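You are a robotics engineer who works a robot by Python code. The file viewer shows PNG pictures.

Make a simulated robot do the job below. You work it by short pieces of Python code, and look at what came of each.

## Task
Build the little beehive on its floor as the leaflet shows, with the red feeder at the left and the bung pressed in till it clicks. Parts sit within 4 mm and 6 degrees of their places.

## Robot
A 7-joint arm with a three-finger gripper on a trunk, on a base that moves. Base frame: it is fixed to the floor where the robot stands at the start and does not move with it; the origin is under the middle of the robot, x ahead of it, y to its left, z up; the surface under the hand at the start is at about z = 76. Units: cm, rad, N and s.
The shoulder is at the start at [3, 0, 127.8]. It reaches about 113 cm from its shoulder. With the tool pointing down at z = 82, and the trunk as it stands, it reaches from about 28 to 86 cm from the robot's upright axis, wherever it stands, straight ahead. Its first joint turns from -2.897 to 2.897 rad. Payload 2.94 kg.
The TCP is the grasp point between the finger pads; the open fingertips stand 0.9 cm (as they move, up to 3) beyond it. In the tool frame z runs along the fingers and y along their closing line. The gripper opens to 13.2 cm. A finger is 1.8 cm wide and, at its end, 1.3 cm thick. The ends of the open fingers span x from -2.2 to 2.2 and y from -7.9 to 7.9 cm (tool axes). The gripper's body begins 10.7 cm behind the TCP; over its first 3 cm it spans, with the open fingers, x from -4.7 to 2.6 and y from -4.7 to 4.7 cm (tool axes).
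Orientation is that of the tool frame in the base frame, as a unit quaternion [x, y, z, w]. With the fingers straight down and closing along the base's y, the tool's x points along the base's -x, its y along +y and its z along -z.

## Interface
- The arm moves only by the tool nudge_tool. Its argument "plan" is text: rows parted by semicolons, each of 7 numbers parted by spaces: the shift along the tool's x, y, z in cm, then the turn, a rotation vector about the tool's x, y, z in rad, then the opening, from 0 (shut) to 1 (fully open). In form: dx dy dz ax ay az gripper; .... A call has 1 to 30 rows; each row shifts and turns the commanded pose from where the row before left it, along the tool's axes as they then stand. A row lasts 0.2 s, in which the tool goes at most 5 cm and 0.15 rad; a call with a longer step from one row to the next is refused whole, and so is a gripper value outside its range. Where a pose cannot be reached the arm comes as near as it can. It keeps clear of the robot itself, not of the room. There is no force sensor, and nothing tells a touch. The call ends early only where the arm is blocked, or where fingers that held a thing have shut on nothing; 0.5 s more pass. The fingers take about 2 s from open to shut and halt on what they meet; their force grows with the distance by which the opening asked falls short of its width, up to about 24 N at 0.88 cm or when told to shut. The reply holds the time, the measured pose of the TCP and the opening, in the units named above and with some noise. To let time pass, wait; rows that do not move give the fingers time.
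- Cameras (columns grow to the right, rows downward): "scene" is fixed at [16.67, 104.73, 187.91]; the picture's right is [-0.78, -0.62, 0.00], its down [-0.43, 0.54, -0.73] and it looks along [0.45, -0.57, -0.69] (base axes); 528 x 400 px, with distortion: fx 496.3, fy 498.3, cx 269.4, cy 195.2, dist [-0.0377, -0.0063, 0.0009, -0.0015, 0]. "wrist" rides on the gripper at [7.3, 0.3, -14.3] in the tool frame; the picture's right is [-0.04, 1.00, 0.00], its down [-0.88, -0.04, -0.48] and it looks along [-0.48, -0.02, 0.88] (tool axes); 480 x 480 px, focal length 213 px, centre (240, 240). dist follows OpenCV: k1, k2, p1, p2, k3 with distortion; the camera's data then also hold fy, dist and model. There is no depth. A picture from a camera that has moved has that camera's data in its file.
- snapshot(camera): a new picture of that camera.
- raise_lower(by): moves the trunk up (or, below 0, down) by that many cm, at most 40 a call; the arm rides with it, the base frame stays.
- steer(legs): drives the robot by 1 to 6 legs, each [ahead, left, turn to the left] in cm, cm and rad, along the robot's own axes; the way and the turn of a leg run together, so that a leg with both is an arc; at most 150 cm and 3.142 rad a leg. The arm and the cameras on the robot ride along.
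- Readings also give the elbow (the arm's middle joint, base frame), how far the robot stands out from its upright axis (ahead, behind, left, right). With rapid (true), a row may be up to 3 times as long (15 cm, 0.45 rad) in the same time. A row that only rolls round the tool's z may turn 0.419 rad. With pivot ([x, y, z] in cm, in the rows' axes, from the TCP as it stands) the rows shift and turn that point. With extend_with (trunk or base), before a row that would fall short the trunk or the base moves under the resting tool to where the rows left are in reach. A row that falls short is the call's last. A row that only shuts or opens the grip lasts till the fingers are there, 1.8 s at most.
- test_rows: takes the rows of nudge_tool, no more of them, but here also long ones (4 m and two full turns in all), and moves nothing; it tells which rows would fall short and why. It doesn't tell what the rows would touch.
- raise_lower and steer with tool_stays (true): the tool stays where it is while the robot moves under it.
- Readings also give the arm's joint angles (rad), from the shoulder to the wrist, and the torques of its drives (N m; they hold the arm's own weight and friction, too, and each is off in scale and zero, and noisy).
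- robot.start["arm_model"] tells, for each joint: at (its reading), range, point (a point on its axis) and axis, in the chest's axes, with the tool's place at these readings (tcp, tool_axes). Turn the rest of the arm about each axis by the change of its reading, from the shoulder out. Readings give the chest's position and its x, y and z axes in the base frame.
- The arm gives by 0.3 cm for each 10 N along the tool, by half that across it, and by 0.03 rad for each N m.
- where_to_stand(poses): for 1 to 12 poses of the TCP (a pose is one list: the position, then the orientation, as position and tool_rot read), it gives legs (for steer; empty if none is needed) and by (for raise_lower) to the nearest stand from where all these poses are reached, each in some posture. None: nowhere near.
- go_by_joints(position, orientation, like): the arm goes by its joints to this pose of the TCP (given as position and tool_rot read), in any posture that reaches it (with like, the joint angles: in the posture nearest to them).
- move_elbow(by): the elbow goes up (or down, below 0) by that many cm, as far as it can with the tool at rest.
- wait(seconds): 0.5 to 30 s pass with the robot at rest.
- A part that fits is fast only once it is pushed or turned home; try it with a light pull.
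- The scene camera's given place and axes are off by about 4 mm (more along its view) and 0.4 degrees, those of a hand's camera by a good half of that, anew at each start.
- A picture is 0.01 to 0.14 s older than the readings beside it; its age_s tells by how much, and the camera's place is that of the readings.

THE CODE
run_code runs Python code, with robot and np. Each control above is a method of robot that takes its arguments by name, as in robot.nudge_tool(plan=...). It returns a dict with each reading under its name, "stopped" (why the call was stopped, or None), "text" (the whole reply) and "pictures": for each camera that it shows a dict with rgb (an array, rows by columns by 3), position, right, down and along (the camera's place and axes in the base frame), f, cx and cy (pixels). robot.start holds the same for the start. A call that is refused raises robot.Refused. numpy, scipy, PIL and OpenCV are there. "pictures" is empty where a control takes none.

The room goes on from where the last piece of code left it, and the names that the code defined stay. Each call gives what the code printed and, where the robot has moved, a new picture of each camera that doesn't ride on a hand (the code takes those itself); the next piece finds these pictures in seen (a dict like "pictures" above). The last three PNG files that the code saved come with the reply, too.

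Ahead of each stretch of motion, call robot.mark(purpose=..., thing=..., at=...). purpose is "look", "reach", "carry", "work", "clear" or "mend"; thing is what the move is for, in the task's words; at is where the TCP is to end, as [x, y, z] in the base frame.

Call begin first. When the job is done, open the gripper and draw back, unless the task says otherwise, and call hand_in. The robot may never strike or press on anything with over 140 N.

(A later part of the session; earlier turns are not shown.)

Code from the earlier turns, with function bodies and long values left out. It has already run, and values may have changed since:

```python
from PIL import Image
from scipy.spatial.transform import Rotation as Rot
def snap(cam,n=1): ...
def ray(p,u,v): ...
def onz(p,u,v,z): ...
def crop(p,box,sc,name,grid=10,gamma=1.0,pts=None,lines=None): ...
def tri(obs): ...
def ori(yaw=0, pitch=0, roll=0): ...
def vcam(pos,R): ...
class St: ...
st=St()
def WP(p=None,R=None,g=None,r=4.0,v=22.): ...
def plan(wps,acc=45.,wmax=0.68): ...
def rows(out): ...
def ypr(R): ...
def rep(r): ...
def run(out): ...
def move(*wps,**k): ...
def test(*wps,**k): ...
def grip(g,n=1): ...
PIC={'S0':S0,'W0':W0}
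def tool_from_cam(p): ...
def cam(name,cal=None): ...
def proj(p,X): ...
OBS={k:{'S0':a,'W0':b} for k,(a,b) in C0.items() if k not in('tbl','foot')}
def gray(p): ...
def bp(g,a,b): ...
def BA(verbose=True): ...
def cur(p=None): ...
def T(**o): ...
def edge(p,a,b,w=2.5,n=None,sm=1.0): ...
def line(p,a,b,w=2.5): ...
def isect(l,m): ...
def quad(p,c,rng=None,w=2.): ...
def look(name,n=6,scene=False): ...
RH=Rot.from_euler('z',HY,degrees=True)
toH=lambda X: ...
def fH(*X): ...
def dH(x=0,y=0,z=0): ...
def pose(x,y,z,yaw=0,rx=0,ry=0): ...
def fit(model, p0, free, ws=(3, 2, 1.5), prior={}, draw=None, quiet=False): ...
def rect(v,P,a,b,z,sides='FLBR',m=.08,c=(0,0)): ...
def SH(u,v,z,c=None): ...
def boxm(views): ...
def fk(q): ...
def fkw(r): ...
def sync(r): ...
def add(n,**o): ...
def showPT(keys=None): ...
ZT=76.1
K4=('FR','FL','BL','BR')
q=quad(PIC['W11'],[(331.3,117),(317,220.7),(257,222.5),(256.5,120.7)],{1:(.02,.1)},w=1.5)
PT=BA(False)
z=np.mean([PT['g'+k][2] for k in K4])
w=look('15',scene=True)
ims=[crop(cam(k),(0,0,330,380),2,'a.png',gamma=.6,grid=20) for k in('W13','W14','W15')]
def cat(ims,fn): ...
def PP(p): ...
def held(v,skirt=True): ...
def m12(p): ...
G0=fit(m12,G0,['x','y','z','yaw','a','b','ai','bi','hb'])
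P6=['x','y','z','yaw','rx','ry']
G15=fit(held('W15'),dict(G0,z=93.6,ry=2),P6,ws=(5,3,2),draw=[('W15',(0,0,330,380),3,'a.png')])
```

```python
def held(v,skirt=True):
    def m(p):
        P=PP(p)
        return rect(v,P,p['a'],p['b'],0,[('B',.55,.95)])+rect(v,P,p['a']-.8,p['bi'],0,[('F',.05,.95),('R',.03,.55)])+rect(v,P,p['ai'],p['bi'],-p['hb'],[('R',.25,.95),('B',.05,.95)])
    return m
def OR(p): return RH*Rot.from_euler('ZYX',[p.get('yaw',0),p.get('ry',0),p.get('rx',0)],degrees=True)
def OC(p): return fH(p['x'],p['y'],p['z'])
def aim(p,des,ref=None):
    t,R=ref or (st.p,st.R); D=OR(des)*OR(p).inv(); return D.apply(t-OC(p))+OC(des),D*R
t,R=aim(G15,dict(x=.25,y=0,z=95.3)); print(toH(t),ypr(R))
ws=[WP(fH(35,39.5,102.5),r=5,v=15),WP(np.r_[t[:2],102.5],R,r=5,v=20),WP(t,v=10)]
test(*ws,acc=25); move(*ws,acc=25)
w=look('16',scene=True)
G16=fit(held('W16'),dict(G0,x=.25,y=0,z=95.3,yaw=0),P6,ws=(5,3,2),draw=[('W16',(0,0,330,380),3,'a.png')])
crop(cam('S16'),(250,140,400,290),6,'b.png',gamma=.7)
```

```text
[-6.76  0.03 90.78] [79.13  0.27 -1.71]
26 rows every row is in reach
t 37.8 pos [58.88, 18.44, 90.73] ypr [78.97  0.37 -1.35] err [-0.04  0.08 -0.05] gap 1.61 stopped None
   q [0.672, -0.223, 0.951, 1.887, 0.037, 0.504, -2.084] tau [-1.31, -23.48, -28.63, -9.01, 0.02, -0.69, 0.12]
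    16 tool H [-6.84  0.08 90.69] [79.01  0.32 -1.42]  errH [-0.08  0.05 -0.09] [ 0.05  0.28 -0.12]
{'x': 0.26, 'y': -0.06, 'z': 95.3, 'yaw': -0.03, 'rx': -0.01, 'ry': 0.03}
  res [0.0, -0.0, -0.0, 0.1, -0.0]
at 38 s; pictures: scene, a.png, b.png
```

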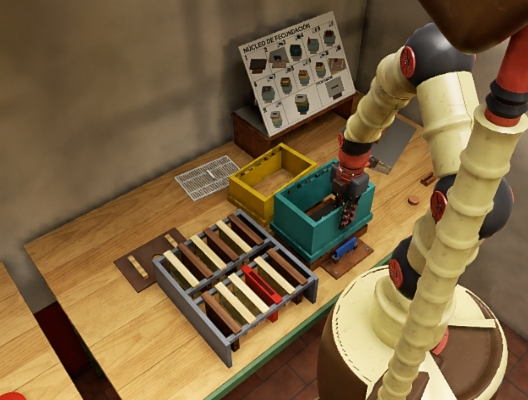

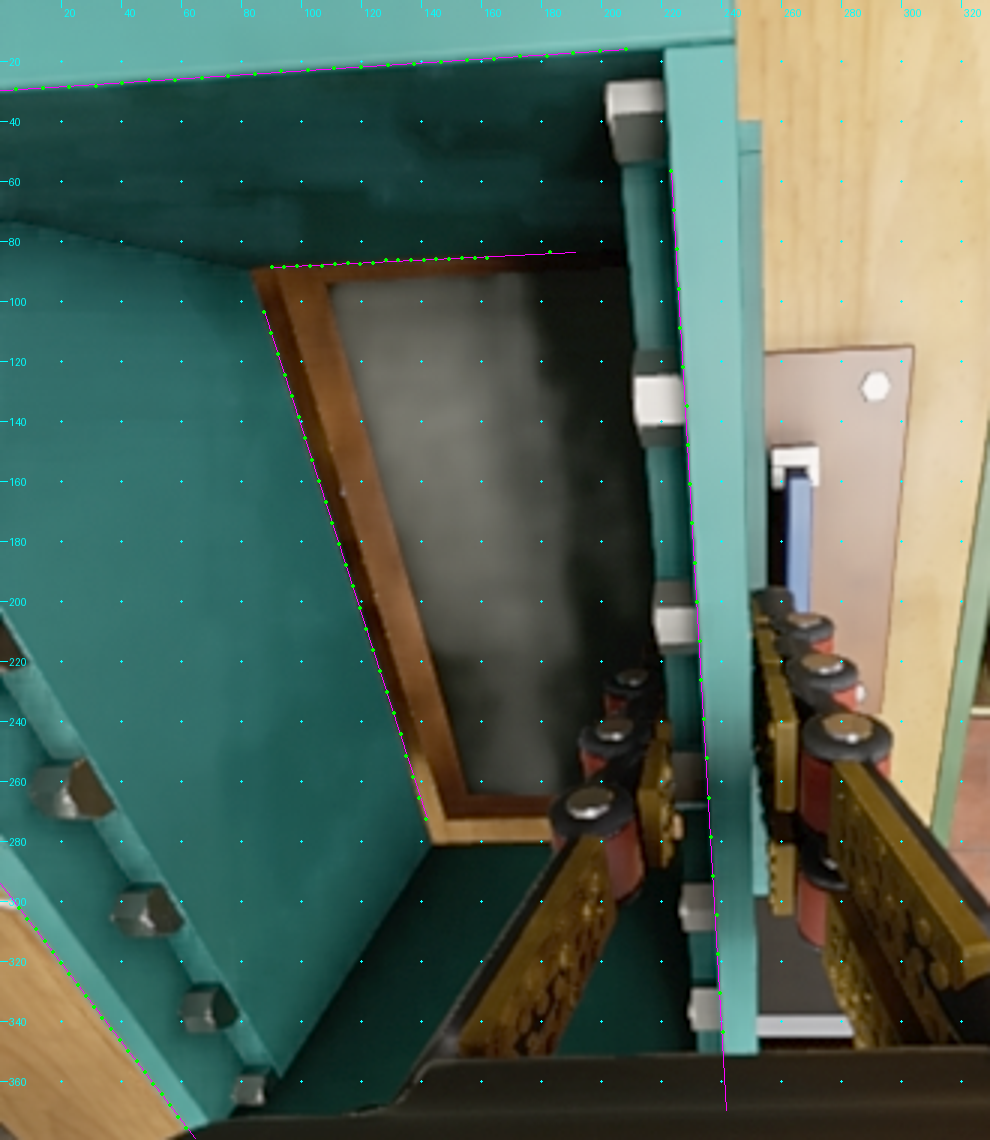

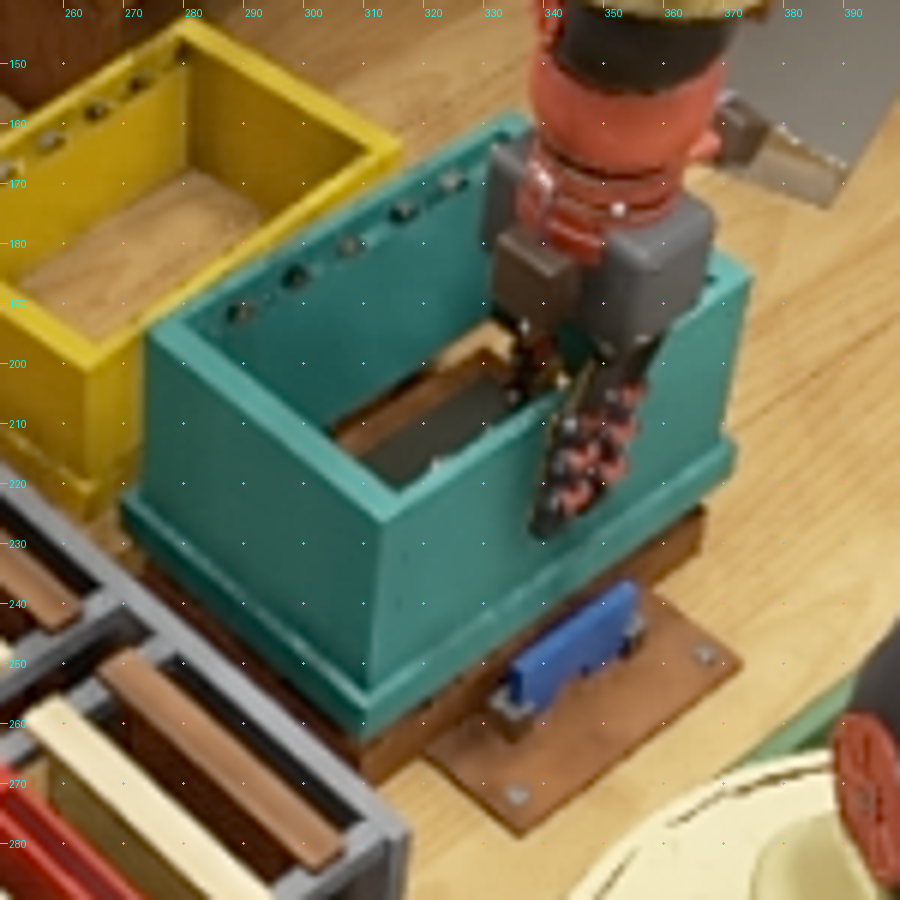

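```python
def flm(p):
    P=PP(p);o=[]
    o+=rect('W5',P,p['ai'],p['bi'],0.02,['R','B',('F',.05,.5),('L',.25,.95)])+rect('W5',P,p['a'],p['b'],0,['R','B',('L',.35,.95)])
    o+=rect('W9',P,p['ai'],p['bi'],0.02,['R',('B',.05,.7),'F',('L',.05,.7)])+rect('W9',P,p['a'],p['b'],0,['R',('B',.05,.7),('F',.03,.6),('L',.2,.7)])
    o+=rect('S0',P,p['ai'],p['bi'],0.02)+rect('S0',P,p['a'],p['b'],0,'RB')+rect('W0',P,p['ai'],p['bi'],0.02,'FL')
    return o
FL=fit(flm,dict(x=.08,y=0,z=79.2,yaw=0,a=7.8,b=12,ai=6.3,bi=10.5),['x','y','z','yaw','a','b','ai','bi'],ws=(1.5,1.2))
def fl16(p):
    P=PP(p);return rect('W16',P,p['ai'],p['bi'],0.02,[('R',.4,.95),'B',('L',.75,.95)])+rect('W16',P,p['a'],p['b'],0,[('B',.8,.97),('L',.7,.95)])
F16=fit(fl16,FL,['x','y','yaw'],draw=[('W16',(70,70,320,300),4,'a.png')])
w=cam('W16');print(SH(291.3,128.2,PT['scR'][2],w),toH(PT['scR']))
def sb(v):
    def m(p):
        P=PP(p);return rect(v,P,7.8,12,0,['L',('B',.3,.95)])+rect(v,P,7.0,10.45,0,['L',('F',.7,.95)])+rect(v,P,8.55,12.75,-p['hb']-.85,'FL')
    return m
fit(sb('S16'),G16,['x','y','yaw'],ws=(1.2,1.2),draw=[('S16',(260,150,385,280),8,'b.png')]);
```

```text
{'x': 0.17, 'y': 0.06, 'z': 79.18, 'yaw': -0.01, 'a': 7.85, 'b': 12.13, 'ai': 6.29, 'bi': 10.56}
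  res [-0.2, 0.0, -0.0, -0.1, 0.0, -0.1, 0.2, 0.2, 0.1, 0.3, 0.1, -0.3, 0.3, -0.1, 0.0, 0.0, 0.6, -0.2, 0.2, 0.0, -0.2, -0.0, -0.3]
{'x': 0.15, 'y': -0.0, 'yaw': 0.09}
  res [0.0, -0.0, -0.4, 0.0, 0.2]
[-12.77  -6.69  76.95] [-12.75  -6.58  76.95]
{'x': 0.15, 'y': 0.13, 'yaw': -0.21}
  res [-0.0, 0.3, 0.2, -0.1, -0.1, -0.2]
at 38 s; pictures: a.png, b.png
```

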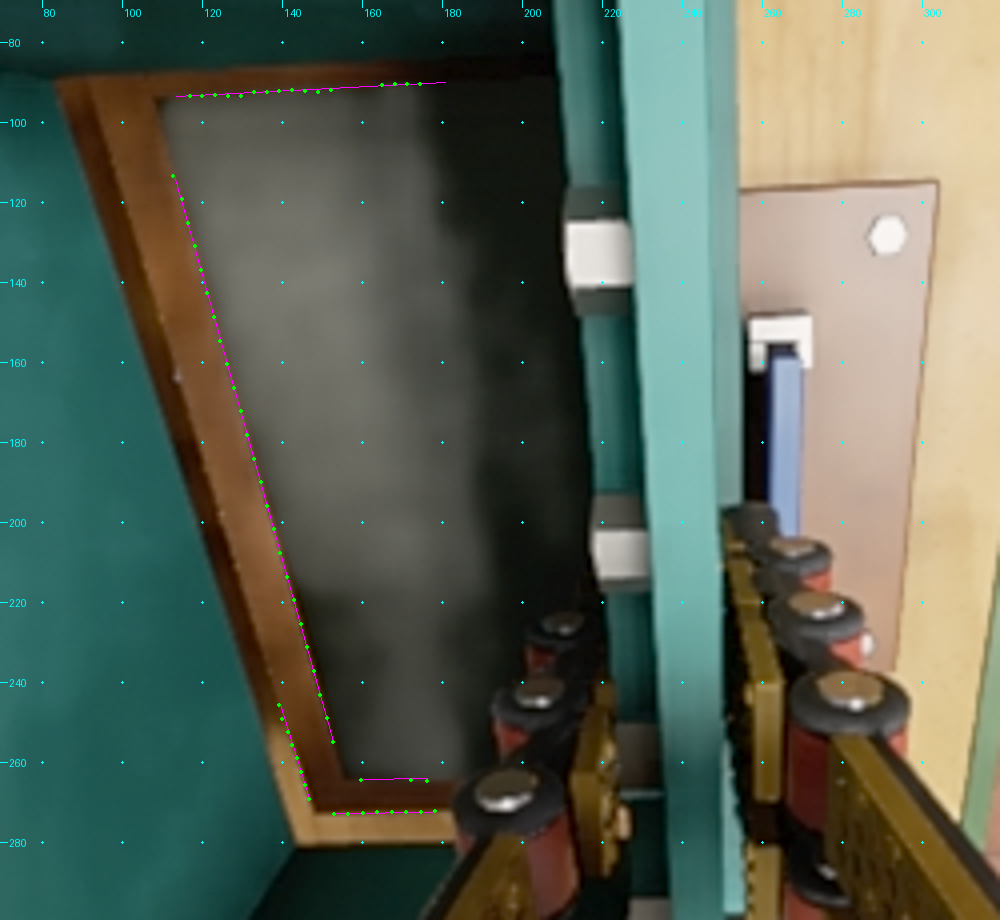

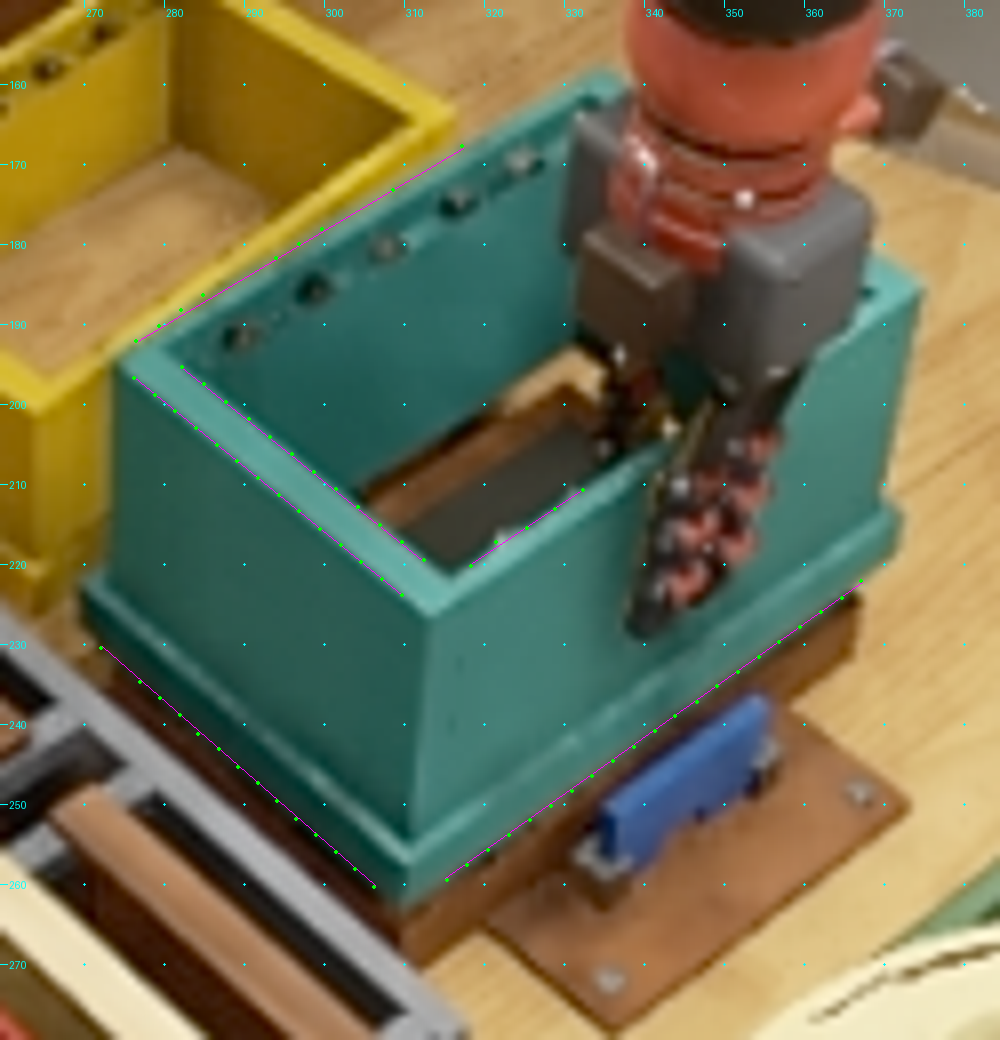

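```python
t,R=aim(G16,dict(x=.15,y=-.02,z=92.95,yaw=.09)); move(WP(t,R,v=5),acc=15)
w=look('17',scene=True)
G17=fit(held('W17'),dict(G16,x=.15,z=92.95),P6,ws=(3,2))
def flv(v):
    def m(p):
        P=PP(p);return rect(v,P,p['ai'],p['bi'],0.02,[('R',.5,.95),'B',('L',.75,.95)])
    return m
F17=fit(flv('W17'),FL,['x','y','yaw'],ws=(2,1.5),draw=[('W17',(70,70,320,300),4,'a.png')])
crop(w,(70,70,320,300),4,'b.png',gamma=.45)
```

```text
t 39.1 pos [58.68, 18.75, 88.14] ypr [78.97  0.37 -1.35] err [-0.14  0.34 -0.28] gap 1.61 stopped None
   q [0.672, -0.188, 0.986, 1.874, 0.04, 0.447, -2.087] tau [-1.03, -24.83, -28.18, -8.18, -0.01, -0.62, 0.11]
    17 tool H [-7.07  0.3  88.12] [78.96  0.34 -1.42]  errH [-0.2   0.25 -0.31] [ 0.07  0.32 -0.3 ]
{'x': 0.02, 'y': -0.17, 'z': 92.92, 'yaw': -0.09, 'rx': -0.0, 'ry': 0.34}
  res [0.9, -0.0, -0.1, 0.8, -0.0]
{'x': 0.11, 'y': 0.07, 'yaw': -0.12}
  res [0.0, 0.0, -0.2]
at 39 s; pictures: scene, a.png, b.png
```

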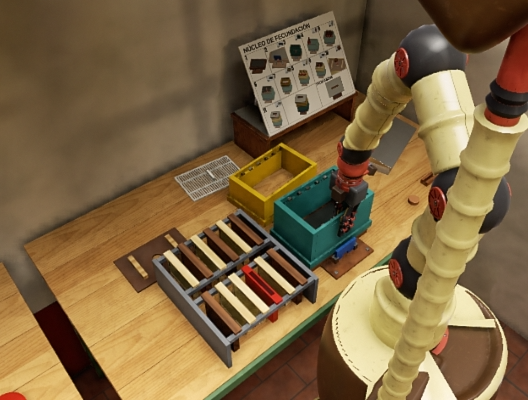

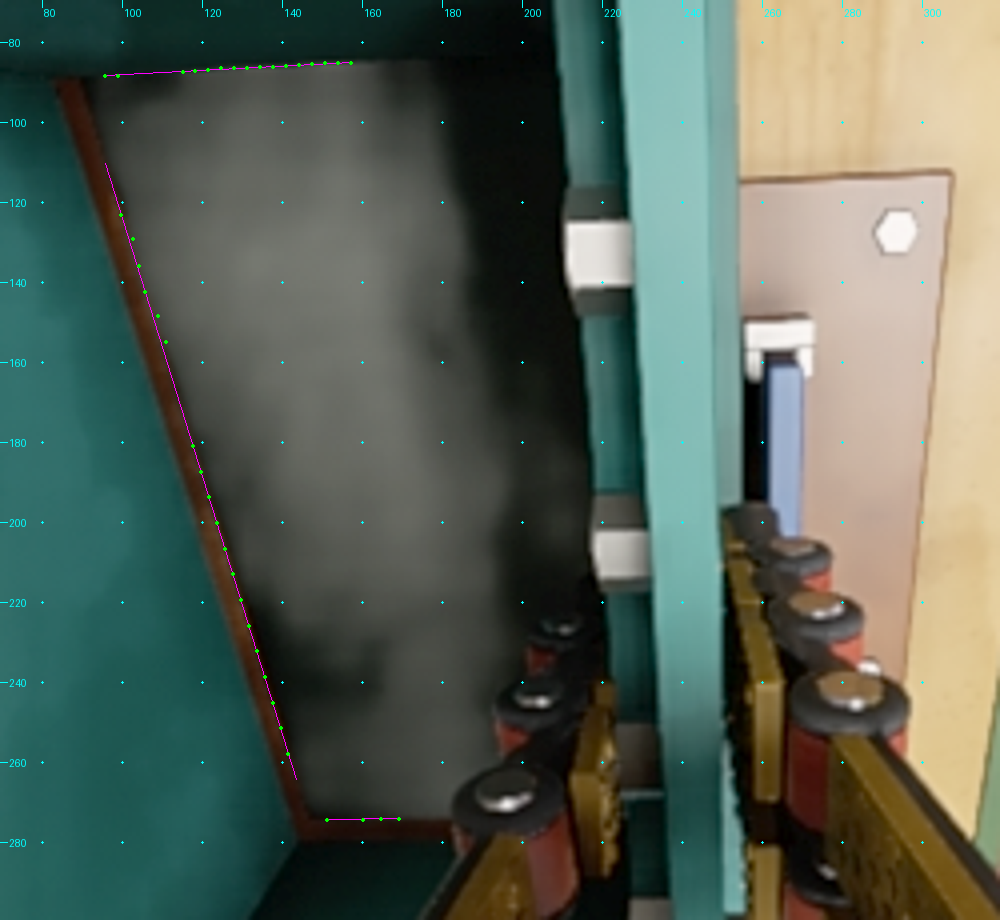

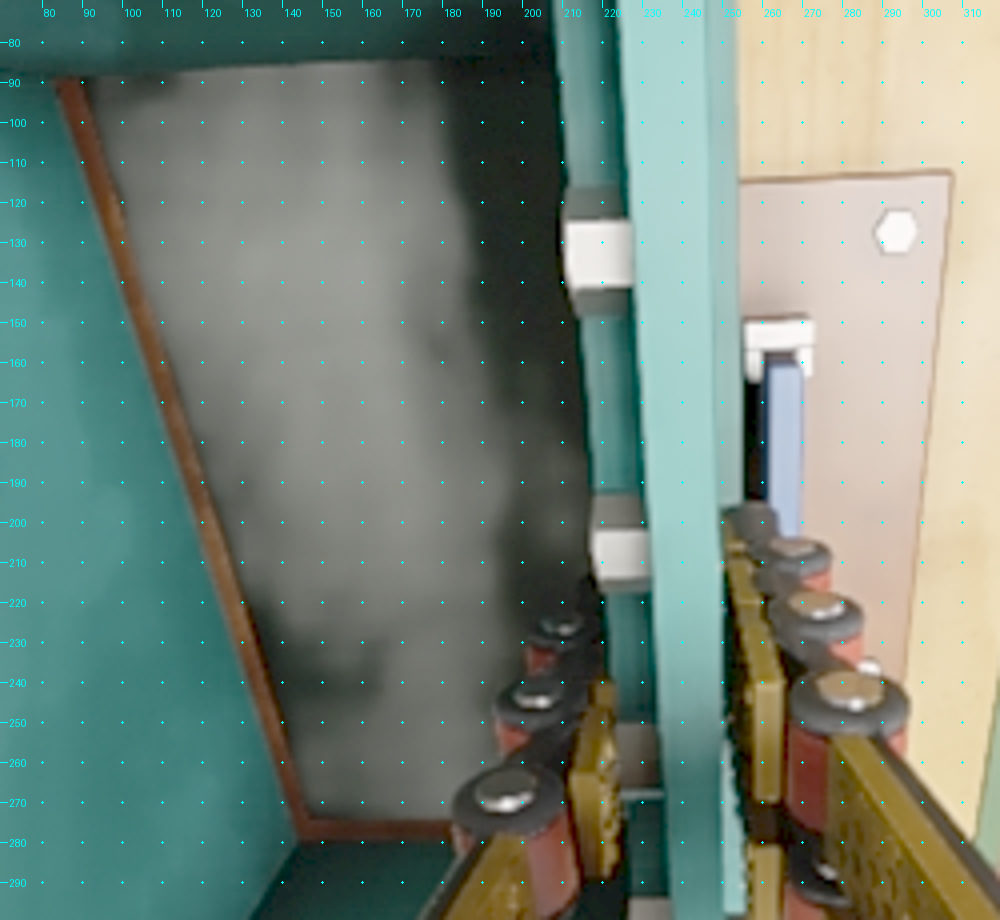

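```python
def carried(p,v0,v1):
    t0,R0=cam(v0)['tool'];t1,R1=cam(v1)['tool'];D=R1*R0.inv();c=toH(D.apply(OC(p)-t0)+t1);e=(RH.inv()*D*OR(p)).as_euler('ZYX',degrees=True)
    return dict(p,x=c[0],y=c[1],z=c[2],yaw=e[0],ry=e[1],rx=e[2])
G17=fit(held('W17'),carried(G16,'W16','W17'),P6,ws=(2,1.5))
print(SH(293.5,127.2,PT['scR'][2],cam('W17')))
move(WP(dH(.07,-.08,-.05),r=.05,v=1.5),WP(dH(.07,-.08,-1.0),v=2),acc=10)
w=look('18',scene=True)
G18=fit(held('W18'),carried(G16,'W16','W18'),P6,ws=(4,2,1.5))
crop(w,(70,70,320,300),4,'a.png',gamma=.45)
crop(cam('S18'),(260,150,385,280),7,'b.png',gamma=.6)
```

```text
{'x': 0.04, 'y': 0.16, 'z': 92.73, 'yaw': -0.09, 'rx': -0.02, 'ry': 0.01}
  res [0.0, 0.0, 0.0, 0.1, -0.0]
[-12.74  -6.62  76.95]
t 40.1 pos [58.66, 18.64, 87.18] ypr [78.97  0.21 -1.36] err [-0.21  0.32 -0.24] gap 1.61 stopped None
   q [0.674, -0.171, 0.998, 1.862, 0.045, 0.429, -2.093] tau [-1.66, -25.66, -28.07, -7.59, -0.39, -0.85, 0.34]
    18 tool H [-7.05  0.24 87.24] [78.94  0.28 -1.39]  errH [-0.25  0.26 -0.18] [ 0.    0.35 -0.31]
{'x': 0.05, 'y': 0.12, 'z': 91.86, 'yaw': -0.03, 'rx': -0.3, 'ry': -0.04}
  res [-0.0, 0.1, -0.1, 0.0, 0.0]
at 40 s; pictures: scene, a.png, b.png
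```

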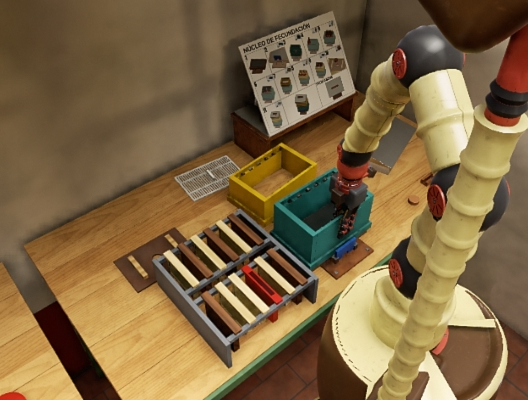

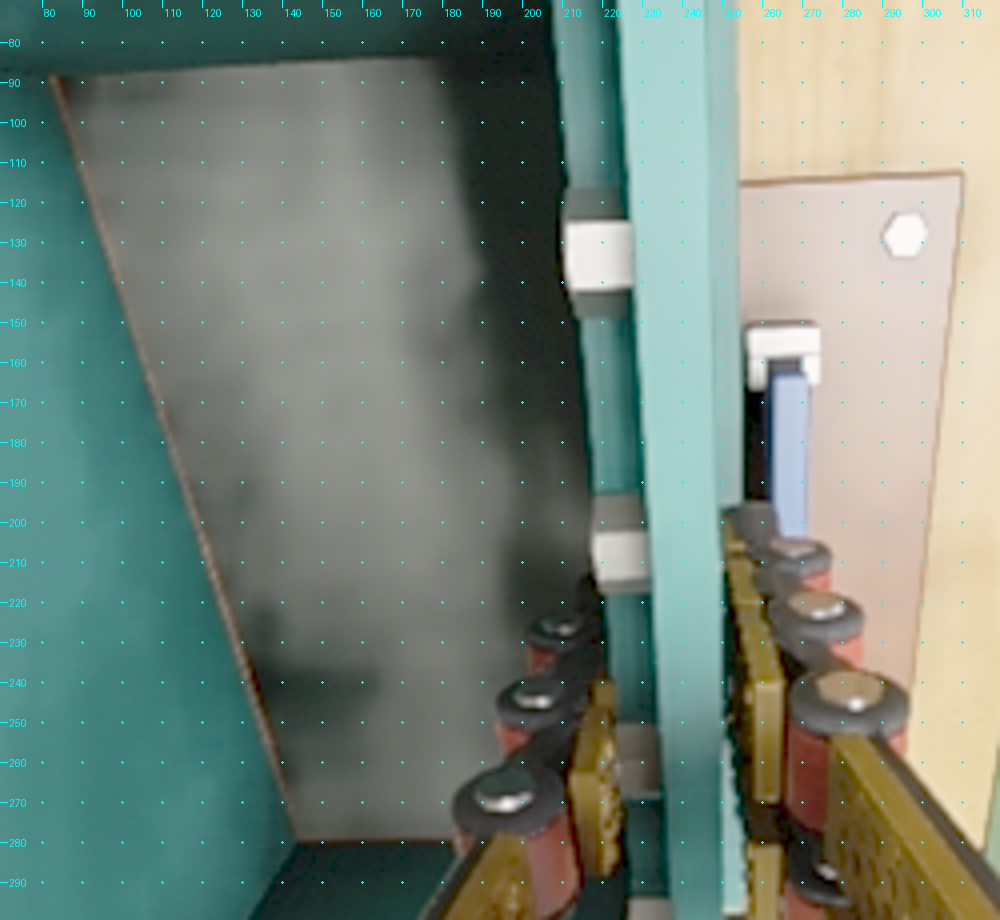

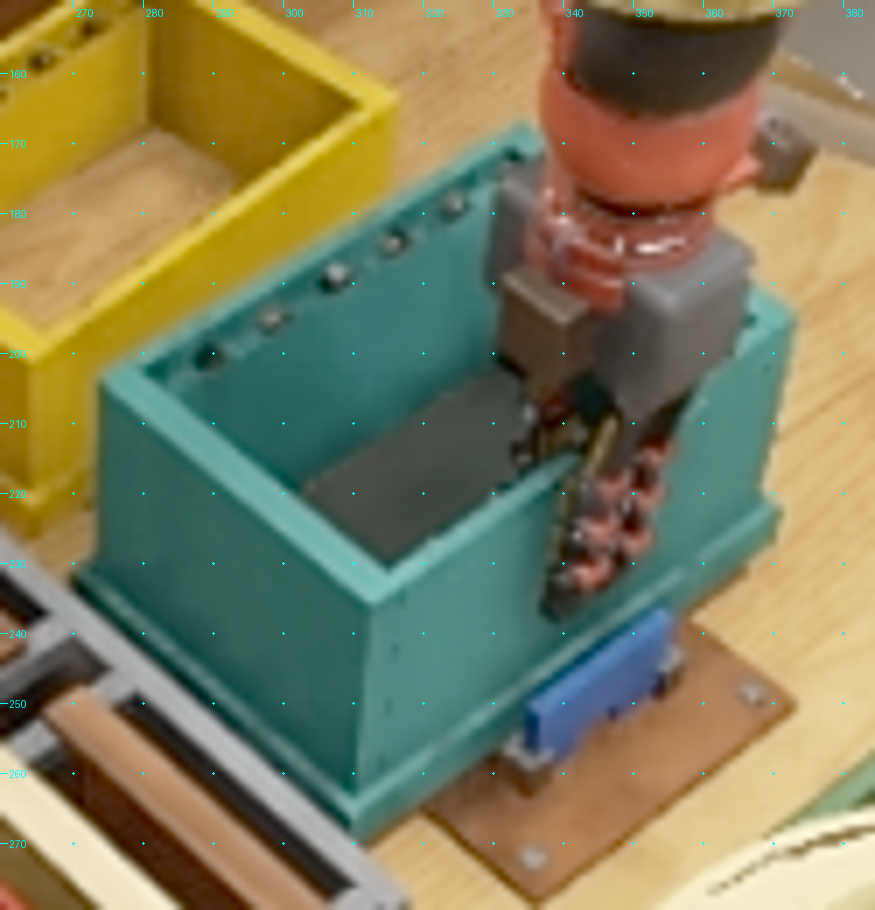

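```python
move(WP(dH(0,0,-.15),v=2))
robot.mark(purpose='clear',thing='green brood box',at=list(dH(0,0,11)))
grip(.3)
w=look('19',scene=True)
G19=fit(held('W19'),G18,P6,ws=(4,2,1.5))
print(toH(T(W10=(226,58.3),W11=(380.3,91),S0=(207.7,227))),toH(T(W10=(226.5,78),W11=(376.7,108),S0=(202.5,230.5))),toH(T(W10=(232.3,177.5),W11=(357.5,198),S0=(162.5,252.8))),toH(T(W10=(323,172.5),W11=(443.5,194),S0=(193,286))))
for v,uv in (('W10',[(226,58.3),(226.5,78),(338.5,51),(336.5,70.5),(363,50.3),(360.5,69.5),(474,62.5),(479,43),(343.7,158.7),(438,153.7),(342.5,172),(433.3,167.5)]),):
    print([SH(*u,87.9,cam(v)) for u in uv])
crop(cam('W10'),(320,0,480,200),6,'a.png',gamma=.7)
crop(cam('W11'),(330,0,480,220),6,'b.png',gamma=.6)
```

```text
t 40.4 pos [58.65, 18.63, 87.17] ypr [78.88  0.39 -1.51] err [-0.22  0.31 -0.1 ] gap 1.61 stopped None
   q [0.674, -0.169, 0.998, 1.862, 0.045, 0.429, -2.094] tau [-1.74, -23.67, -27.85, -7.59, -0.26, -0.73, 0.32]
t 41.3 pos [58.86, 18.7, 86.99] ypr [78.97  0.62 -1.4 ] err [-0.01  0.38 -0.28] gap 3.99 stopped None
   q [0.674, -0.166, 1.0, 1.859, 0.047, 0.429, -2.093] tau [-1.54, -21.79, -24.4, -6.65, 0.05, -0.35, 0.08]
    19 tool H [-6.96  0.26 87.09] [78.96  0.53 -1.41]  errH [-0.16  0.28 -0.18] [ 0.25  0.33 -0.29]
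{'x': 0.13, 'y': 0.1, 'z': 91.82, 'yaw': -0.01, 'rx': -0.06, 'ry': -0.03}
  res [0.0, 0.0, 0.0, 0.0, -0.1]
[86.79 42.44 87.46] [-0.18  0.37  0.14 -0.14  0.09  0.02]
[87.14 44.31 87.41] [ 0.6  -0.38 -0.17 -0.31 -0.34  0.01]
[89.59 56.69 87.82] [ 0.48 -0.16 -0.3  -0.01 -0.12 -0.11]
[75.87 59.23 87.8 ] [-0.11 -0.21  0.14  0.07 -0.05  0.08]
[16.   28.99 87.46] [15.99 30.89 87.41] [16.03 43.5  87.82] [ 2.07 43.39 87.8 ]
[array([15.96, 29.05, 87.9 ]), array([16.05, 31.  , 87.9 ]), array([ 2.21, 29.  , 87.9 ]), array([ 2.14, 30.89, 87.9 ]), array([-0.75, 29.07, 87.9 ]), array([-0.86, 30.93, 87.9 ]), array([-14.77,  30.89,  87.9 ]), array([-14.49,  29.05,  87.9 ]), array([-0.72, 41.52, 87.9 ]), array([-14.51,  41.46,  87.9 ]), array([-0.89, 43.46, 87.9 ]), array([-14.57,  43.42,  87.9 ])]
at 41 s; pictures: scene, a.png, b.png
```

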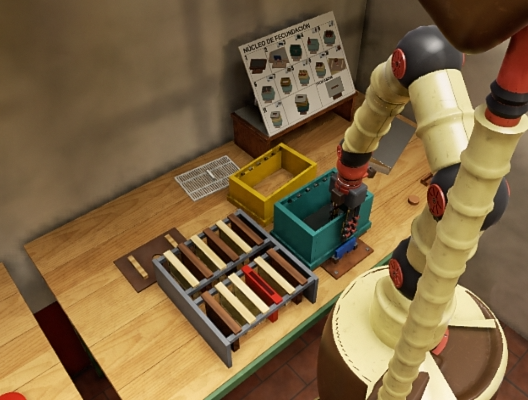

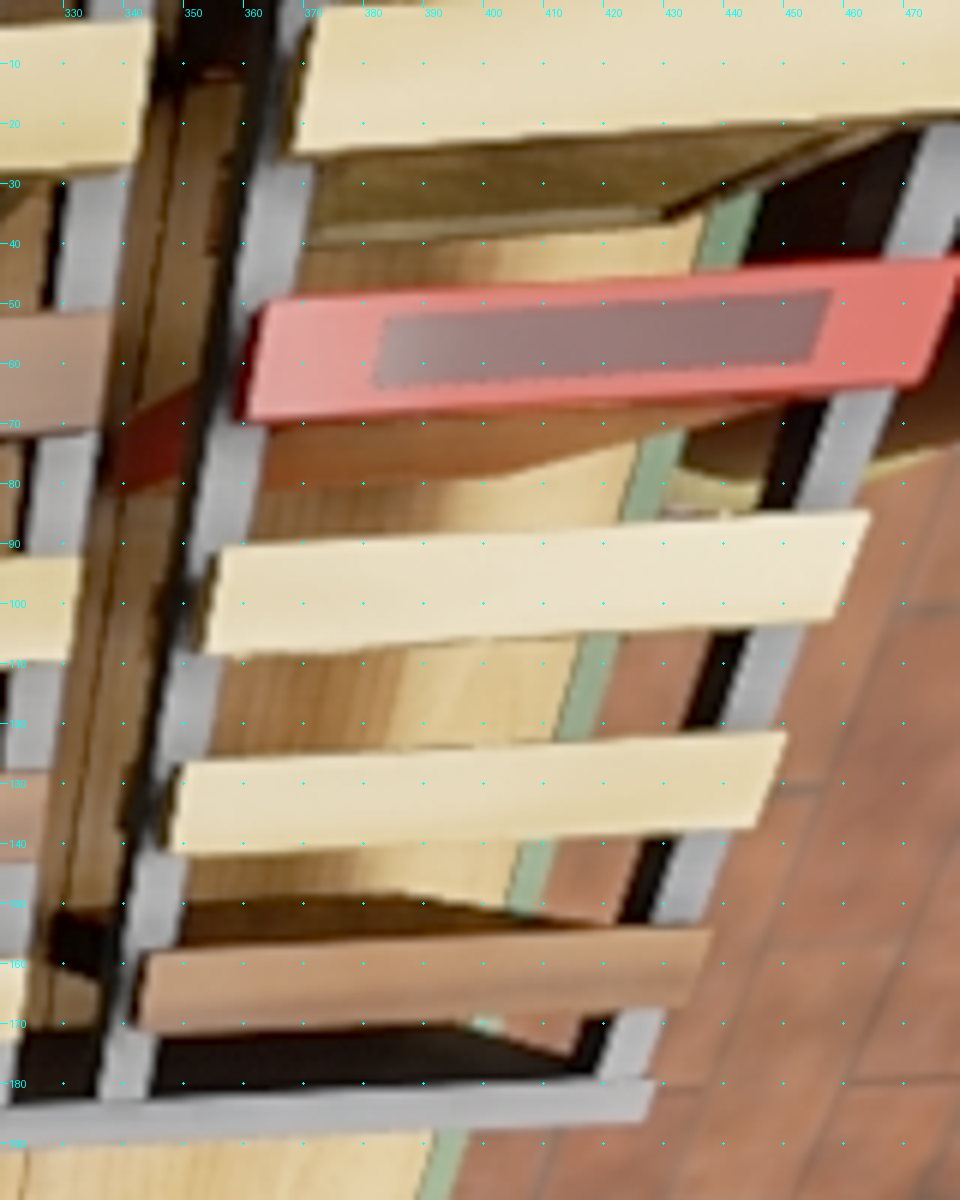

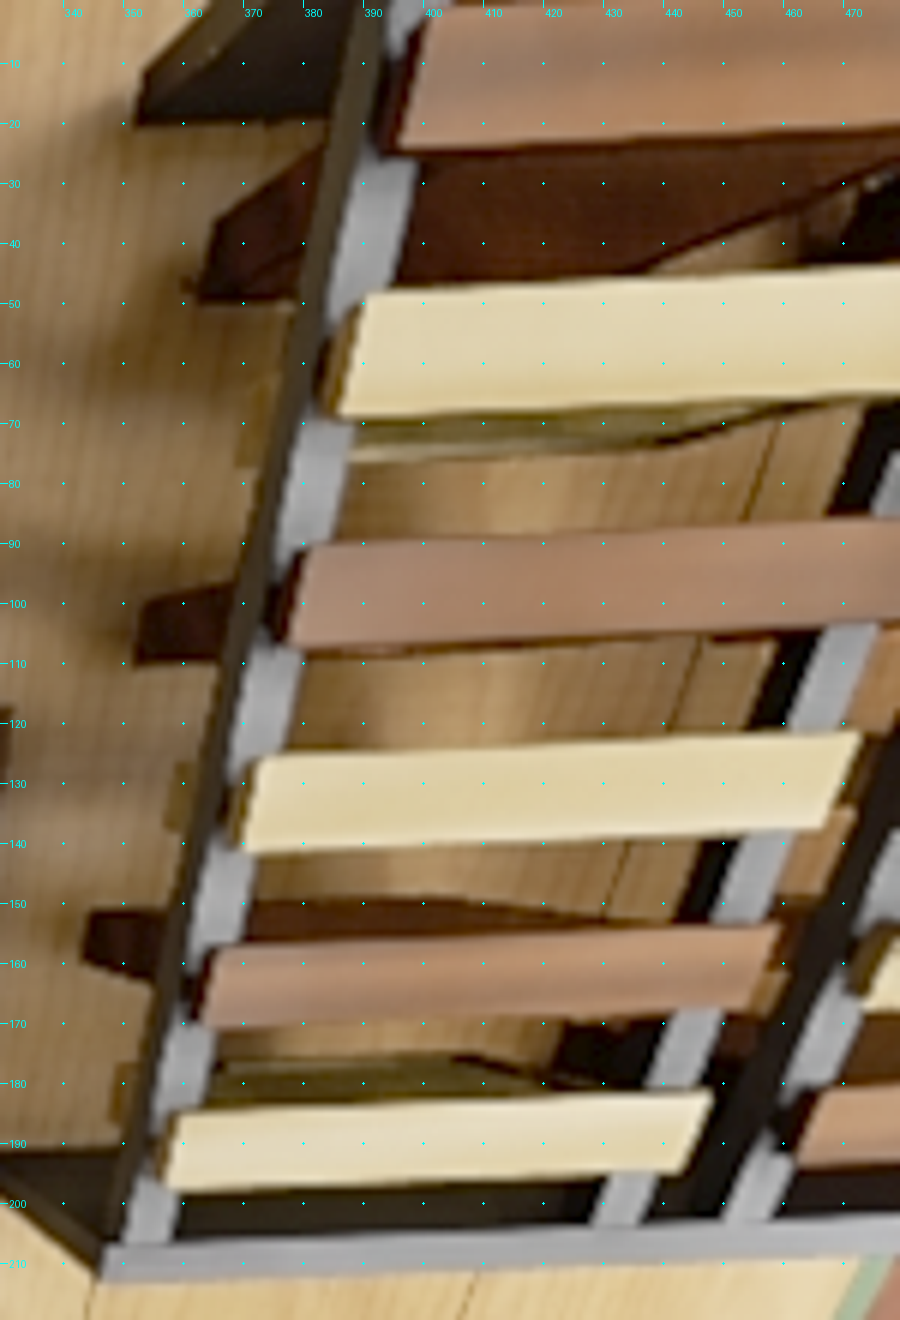

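```python
crop(cam('W19'),(0,190,110,380),7,'a.png',gamma=.6)
crop(cam('W19'),(185,0,265,230),6,'b.png',gamma=.6)
crop(cam('S0'),(195,240,320,360),10,'c.png',gamma=.7)
```

```text
at 41 s; pictures: a.png, b.png, c.png
```

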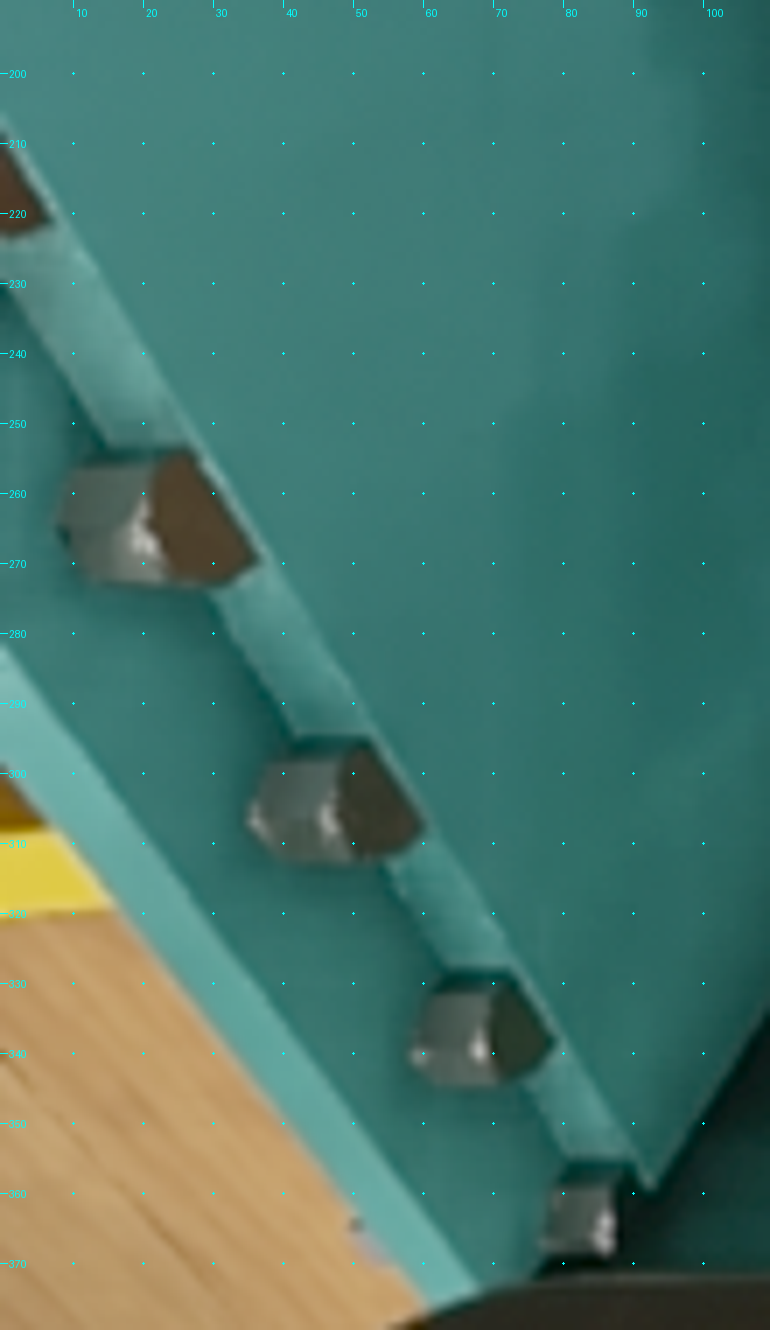

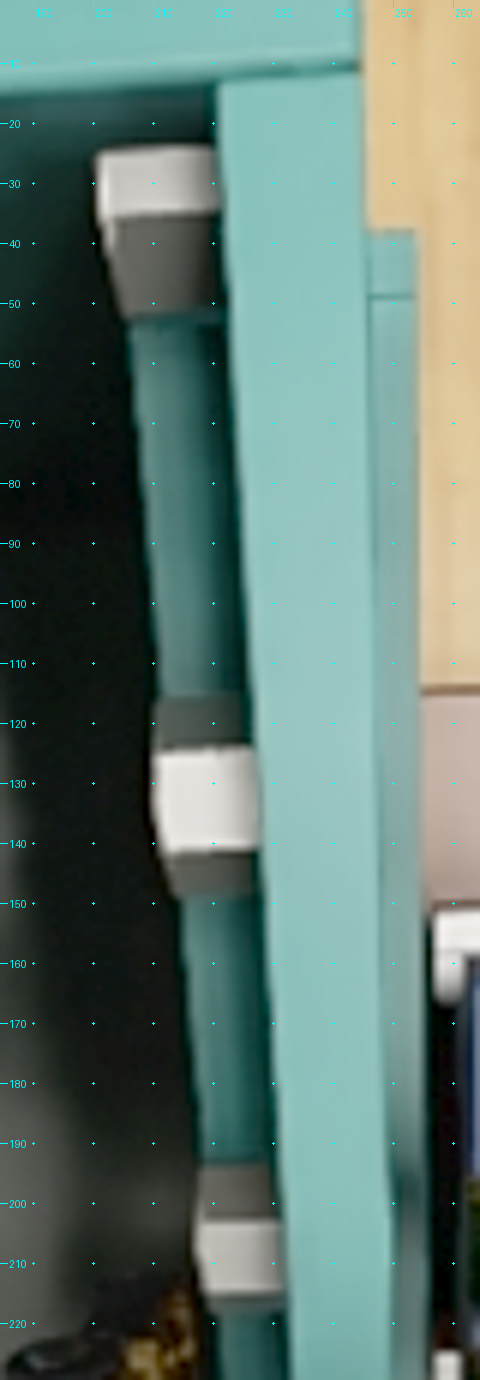

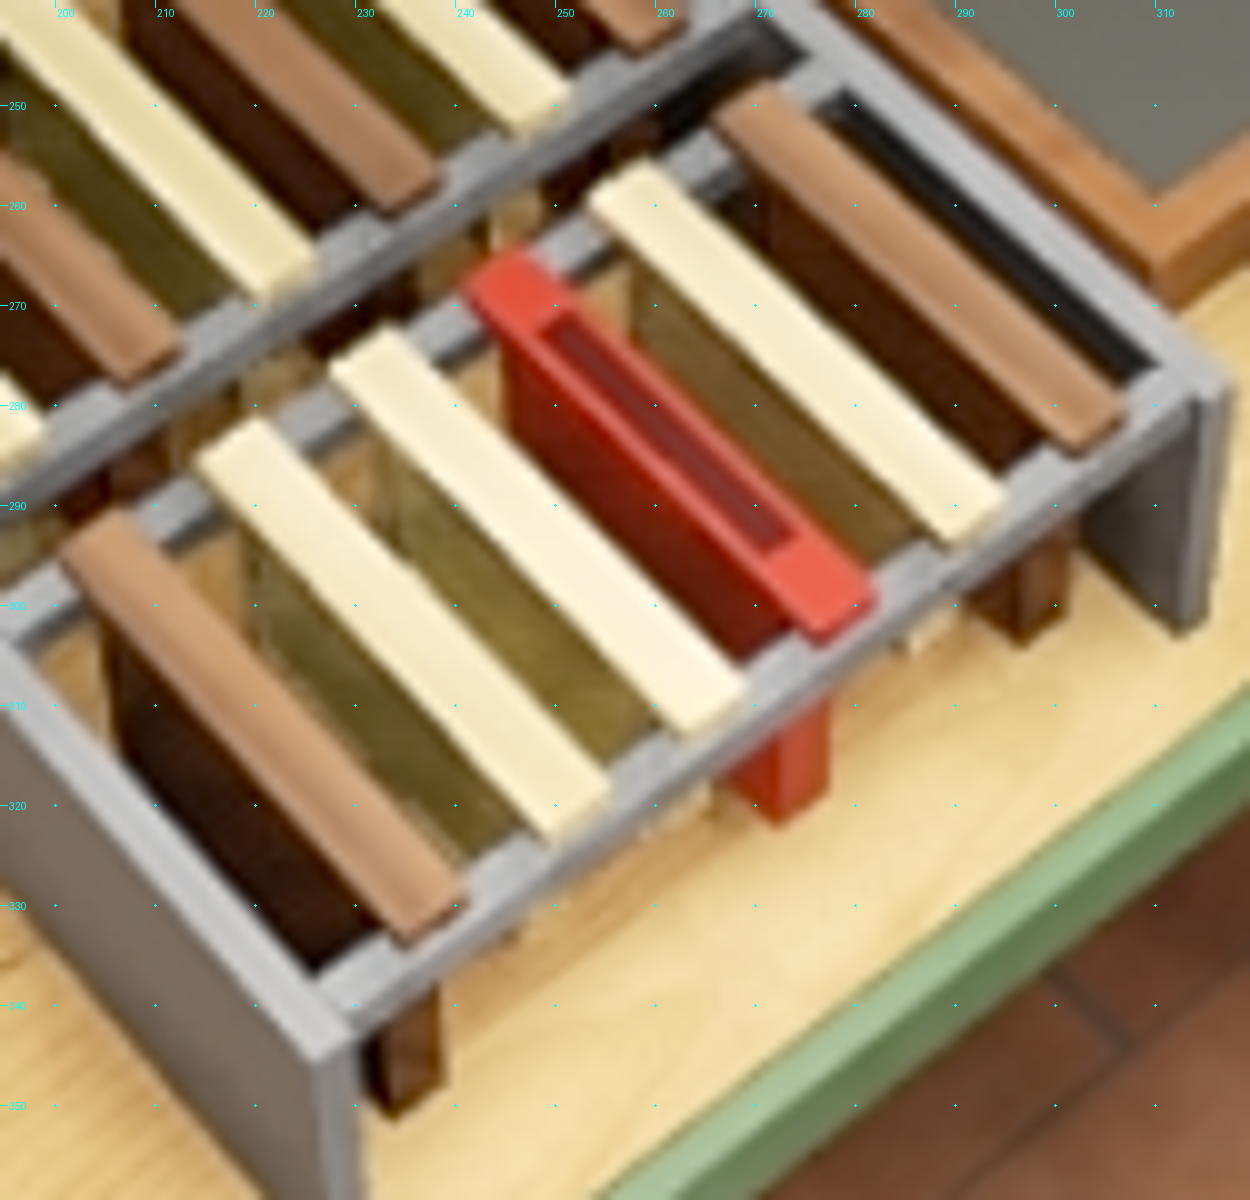

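```python
def onH(c,u,v,ax,val):
    o=toH(c['position']);d=RH.inv().apply(ray(c,u,v));return o+d*(val-o[ax])/d[ax]
w=cam('W19');c=np.array([G19['x'],G19['y'],G19['z']])
print('ledge inner',[onH(w,*u,0,c[0]+6.4)-c for u in((0,206),(28,253),(73,327),(92.5,359.5))])
print('ledge back',[onH(w,*u,0,c[0]+7.07)-c for u in((0,230),(15,253),(42,295),(63.5,328))])
print('rim',[onH(w,*u,2,c[2])-c for u in((0,282),(68,374),(0,299),(60,376))])
print('sp end',[onH(w,*u,0,c[0]+6.45)-c for u in((26.3,253.5),(36.6,269.5),(20.5,258),(23,270),(52,295),(60.3,307.7),(72.3,328.3),(79,338.5))])
print('front sp base',[onH(w,*u,2,c[2]-1.6)-c for u in((213,52.5),(218,115.3),(220,149),(224,193.3))])
print('front sp top',[onH(w,*u,2,c[2]-1.)-c for u in((210,24),(210,35.3),(218,124),(220,141.5),(224,202.7),(224,215))])
print('front rim',[onH(w,*u,2,c[2])-c for u in((220.5,13),(244.5,11),(231.5,205),(249.5,205))])
NAMES={('f',0):'d',('f',1):'p',('f',2):'r',('f',3):'p',('f',4):'p',('f',5):'d',('b',0):'d',('b',1):'p',('b',2):'d',('b',3):'p',('b',4):'d',('b',5):'p'}
FR={}
for (row,i),k in NAMES.items():
    def m(p):
        P=PP(p);o=rect('S0',P,p['a'],p['b'],0,'LR',m=.15)
        if i>=2: o+=rect('W10',P,p['a'],p['b'],0,'FLBR',m=.15)
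        if i==1: o+=rect('W10',P,p['a'],p['b'],0,'LB',m=.15)
        if row=='b': o+=rect('W11',P,p['a'],p['b'],0,'FLBR' if i>2 else 'LB',m=.15)
        if i<2: o+=rect('W9',P,p['a'],p['b'],0,['F',('L',.05,.5)] if row=='b' else ['B',('L',.4,.95)],m=.15)
        return o
    FR[row,i]=p=fit(m,dict(x=-7.78 if row=='f' else 9.08,y=21.62+4.17*i,z=87.7,yaw=0,a=6.93,b=.96),['x','y','z','yaw','a','b'],ws=(1.5,1.2),prior=dict(a=.05,z=.2),quiet=True)
    print(row,i,k,np.array(list(p.values())))
s=cam('S0')
print('feeder bottom',onH(s,272.5,322.5,1,30.93),onH(s,277.6,318.5,1,29.0),'dark',onH(s,233.8,351.7,1,43.42),onH(s,296.7,304.5,1,22.58),'pale',onH(s,285.5,305.5,1,26.75))
w=cam('W11');print(onH(w,352,109.7,1,30.93),onH(w,343,160,1,39.25),onH(w,357.5,137,1,35.1),onH(w,392.5,24.3,1,22.58),onH(w,396,24.3,1,22.58))
```

```text
ledge inner [array([ 6.4 , -3.74, -1.75]), array([ 6.4 , -0.58, -1.7 ]), array([ 6.4 ,  6.41, -1.66]), array([ 6.4 , 10.65, -1.62])]
ledge back [array([ 7.07, -2.32, -1.55]), array([ 7.07, -0.69, -1.56]), array([ 7.07,  2.86, -1.54]), array([ 7.07,  6.36, -1.54])]
rim [array([7.07, 0.37, 0.  ]), array([7.15, 9.99, 0.  ]), array([7.9 , 1.73, 0.  ]), array([ 7.96, 10.28,  0.  ])]
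sp end [array([ 6.45, -0.58, -1.64]), array([ 6.45,  0.7 , -1.66]), array([ 6.45, -0.53, -1.2 ]), array([ 6.45,  0.21, -0.95]), array([ 6.45,  2.96, -1.63]), array([ 6.45,  4.25, -1.66]), array([ 6.45,  6.49, -1.6 ]), array([ 6.45,  7.77, -1.63])]
front sp base [array([-6.54, -9.9 , -1.6 ]), array([-6.55, -7.71, -1.6 ]), array([-6.52, -6.3 , -1.6 ]), array([-6.55, -4.11, -1.6 ])]
front sp top [array([ -6.58, -10.56,  -1.  ]), array([ -6.55, -10.26,  -1.  ]), array([-6.59, -7.37, -1.  ]), array([-6.62, -6.67, -1.  ]), array([-6.58, -3.79, -1.  ]), array([-6.53, -3.11, -1.  ])]
front rim [array([ -7.07, -10.5 ,   0.  ]), array([ -7.84, -10.51,   0.  ]), array([-7.04, -4.01,  0.  ]), array([-7.88, -3.99,  0.  ])]
f 0 d [-7.88 21.55 87.71 -0.02  6.93  1.02]
f 1 p [-7.82 25.76 87.81  0.06  6.93  1.02]
f 2 r [-7.96 29.9  87.61  0.13  6.95  0.97]
f 3 p [-7.89 34.11 87.71  0.07  6.95  1.  ]
f 4 p [-7.89 38.3  87.7   0.04  6.94  1.  ]
f 5 d [-7.91 42.5  87.65  0.02  6.94  1.  ]
b 0 d [ 9.09 21.54 87.75 -0.04  6.98  1.  ]
b 1 p [ 9.09 25.72 87.72 -0.    6.95  1.02]
b 2 d [ 9.05 29.93 87.59 -0.    6.94  0.95]
b 3 p [ 9.06 34.11 87.64  0.07  6.98  1.01]
b 4 d [ 9.06 38.28 87.62  0.08  6.94  0.97]
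b 5 p [ 9.04 42.49 87.66  0.06  6.99  1.05]
feeder bottom [-13.68  30.93  77.55] [-13.47  29.    77.16] dark [-13.67  43.42  77.49] [-13.78  22.58  77.62] pale [-13.85  26.75  81.32]
[18.47 30.93 85.55] [14.15 39.25 76.14] [12.36 35.1  76.56] [16.59 22.58 87.88] [16.15 22.58 87.83]
at 41 s; pictures: none, as the robot has not moved
```

```python
st.p=dH(-.15,.2,-.17); st.R=Rot.from_rotvec(RH.apply(np.radians([.1,.15,-.18])))*st.R
LOG=[]
_look=look
def look(name,n=6,scene=False):
    w=_look(name,n,scene); LOG.append((name,st.p.copy(),st.R,*w['tool'])); return w
RF=ori(-11)
f=FR['f',2]
robot.mark(purpose='reach',thing='red feeder',at=list(fH(f['x'],f['y'],89.9)))
ws=[WP(np.r_[st.p[:2],99.5],r=3.5,v=15),WP(fH(f['x'],f['y'],96.5),RF,.22,r=3),WP(fH(f['x'],f['y'],91.3),v=8)]
test(*ws); move(*ws,acc=30)
w=look('20')
def frm(v,Lr=((.03,.3),(.72,.97))):
    def m(p):
        P=PP(p);return rect(v,P,p['a'],p['b'],0,'FB',m=.2)+rect(v,P,p['a'],p['b'],0,[(s,*r) for s in 'LR' for r in Lr])
    return m
F20=fit(frm('W20'),dict(f,z=87.66),['x','y','yaw','a','b'],draw=[('W20',(160,100,320,330),5,'a.png')])
```

```text
19 rows every row is in reach
t 45.8 pos [63.71, 48.16, 91.22] ypr [-11.02  -0.     0.  ] err [ 0.27  0.25 -0.08] gap 3.05 stopped None
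   q [-0.175, -0.283, 0.953, 1.948, 0.0, 0.517, 0.368] tau [-1.96, -17.35, -24.35, -7.56, -0.08, -0.21, 0.15]
    20 tool H [-7.82 30.27 91.23] [-11.     0.13   0.01]  errH [ 0.15  0.37 -0.07] [ 0.01 -0.13 -0.  ]
{'x': -7.9, 'y': 30.04, 'yaw': -0.02, 'a': 6.91, 'b': 0.96}
  res [0.0, 0.0, 0.1, -0.4, -0.2, 0.3]
at 46 s; pictures: scene, a.png
```

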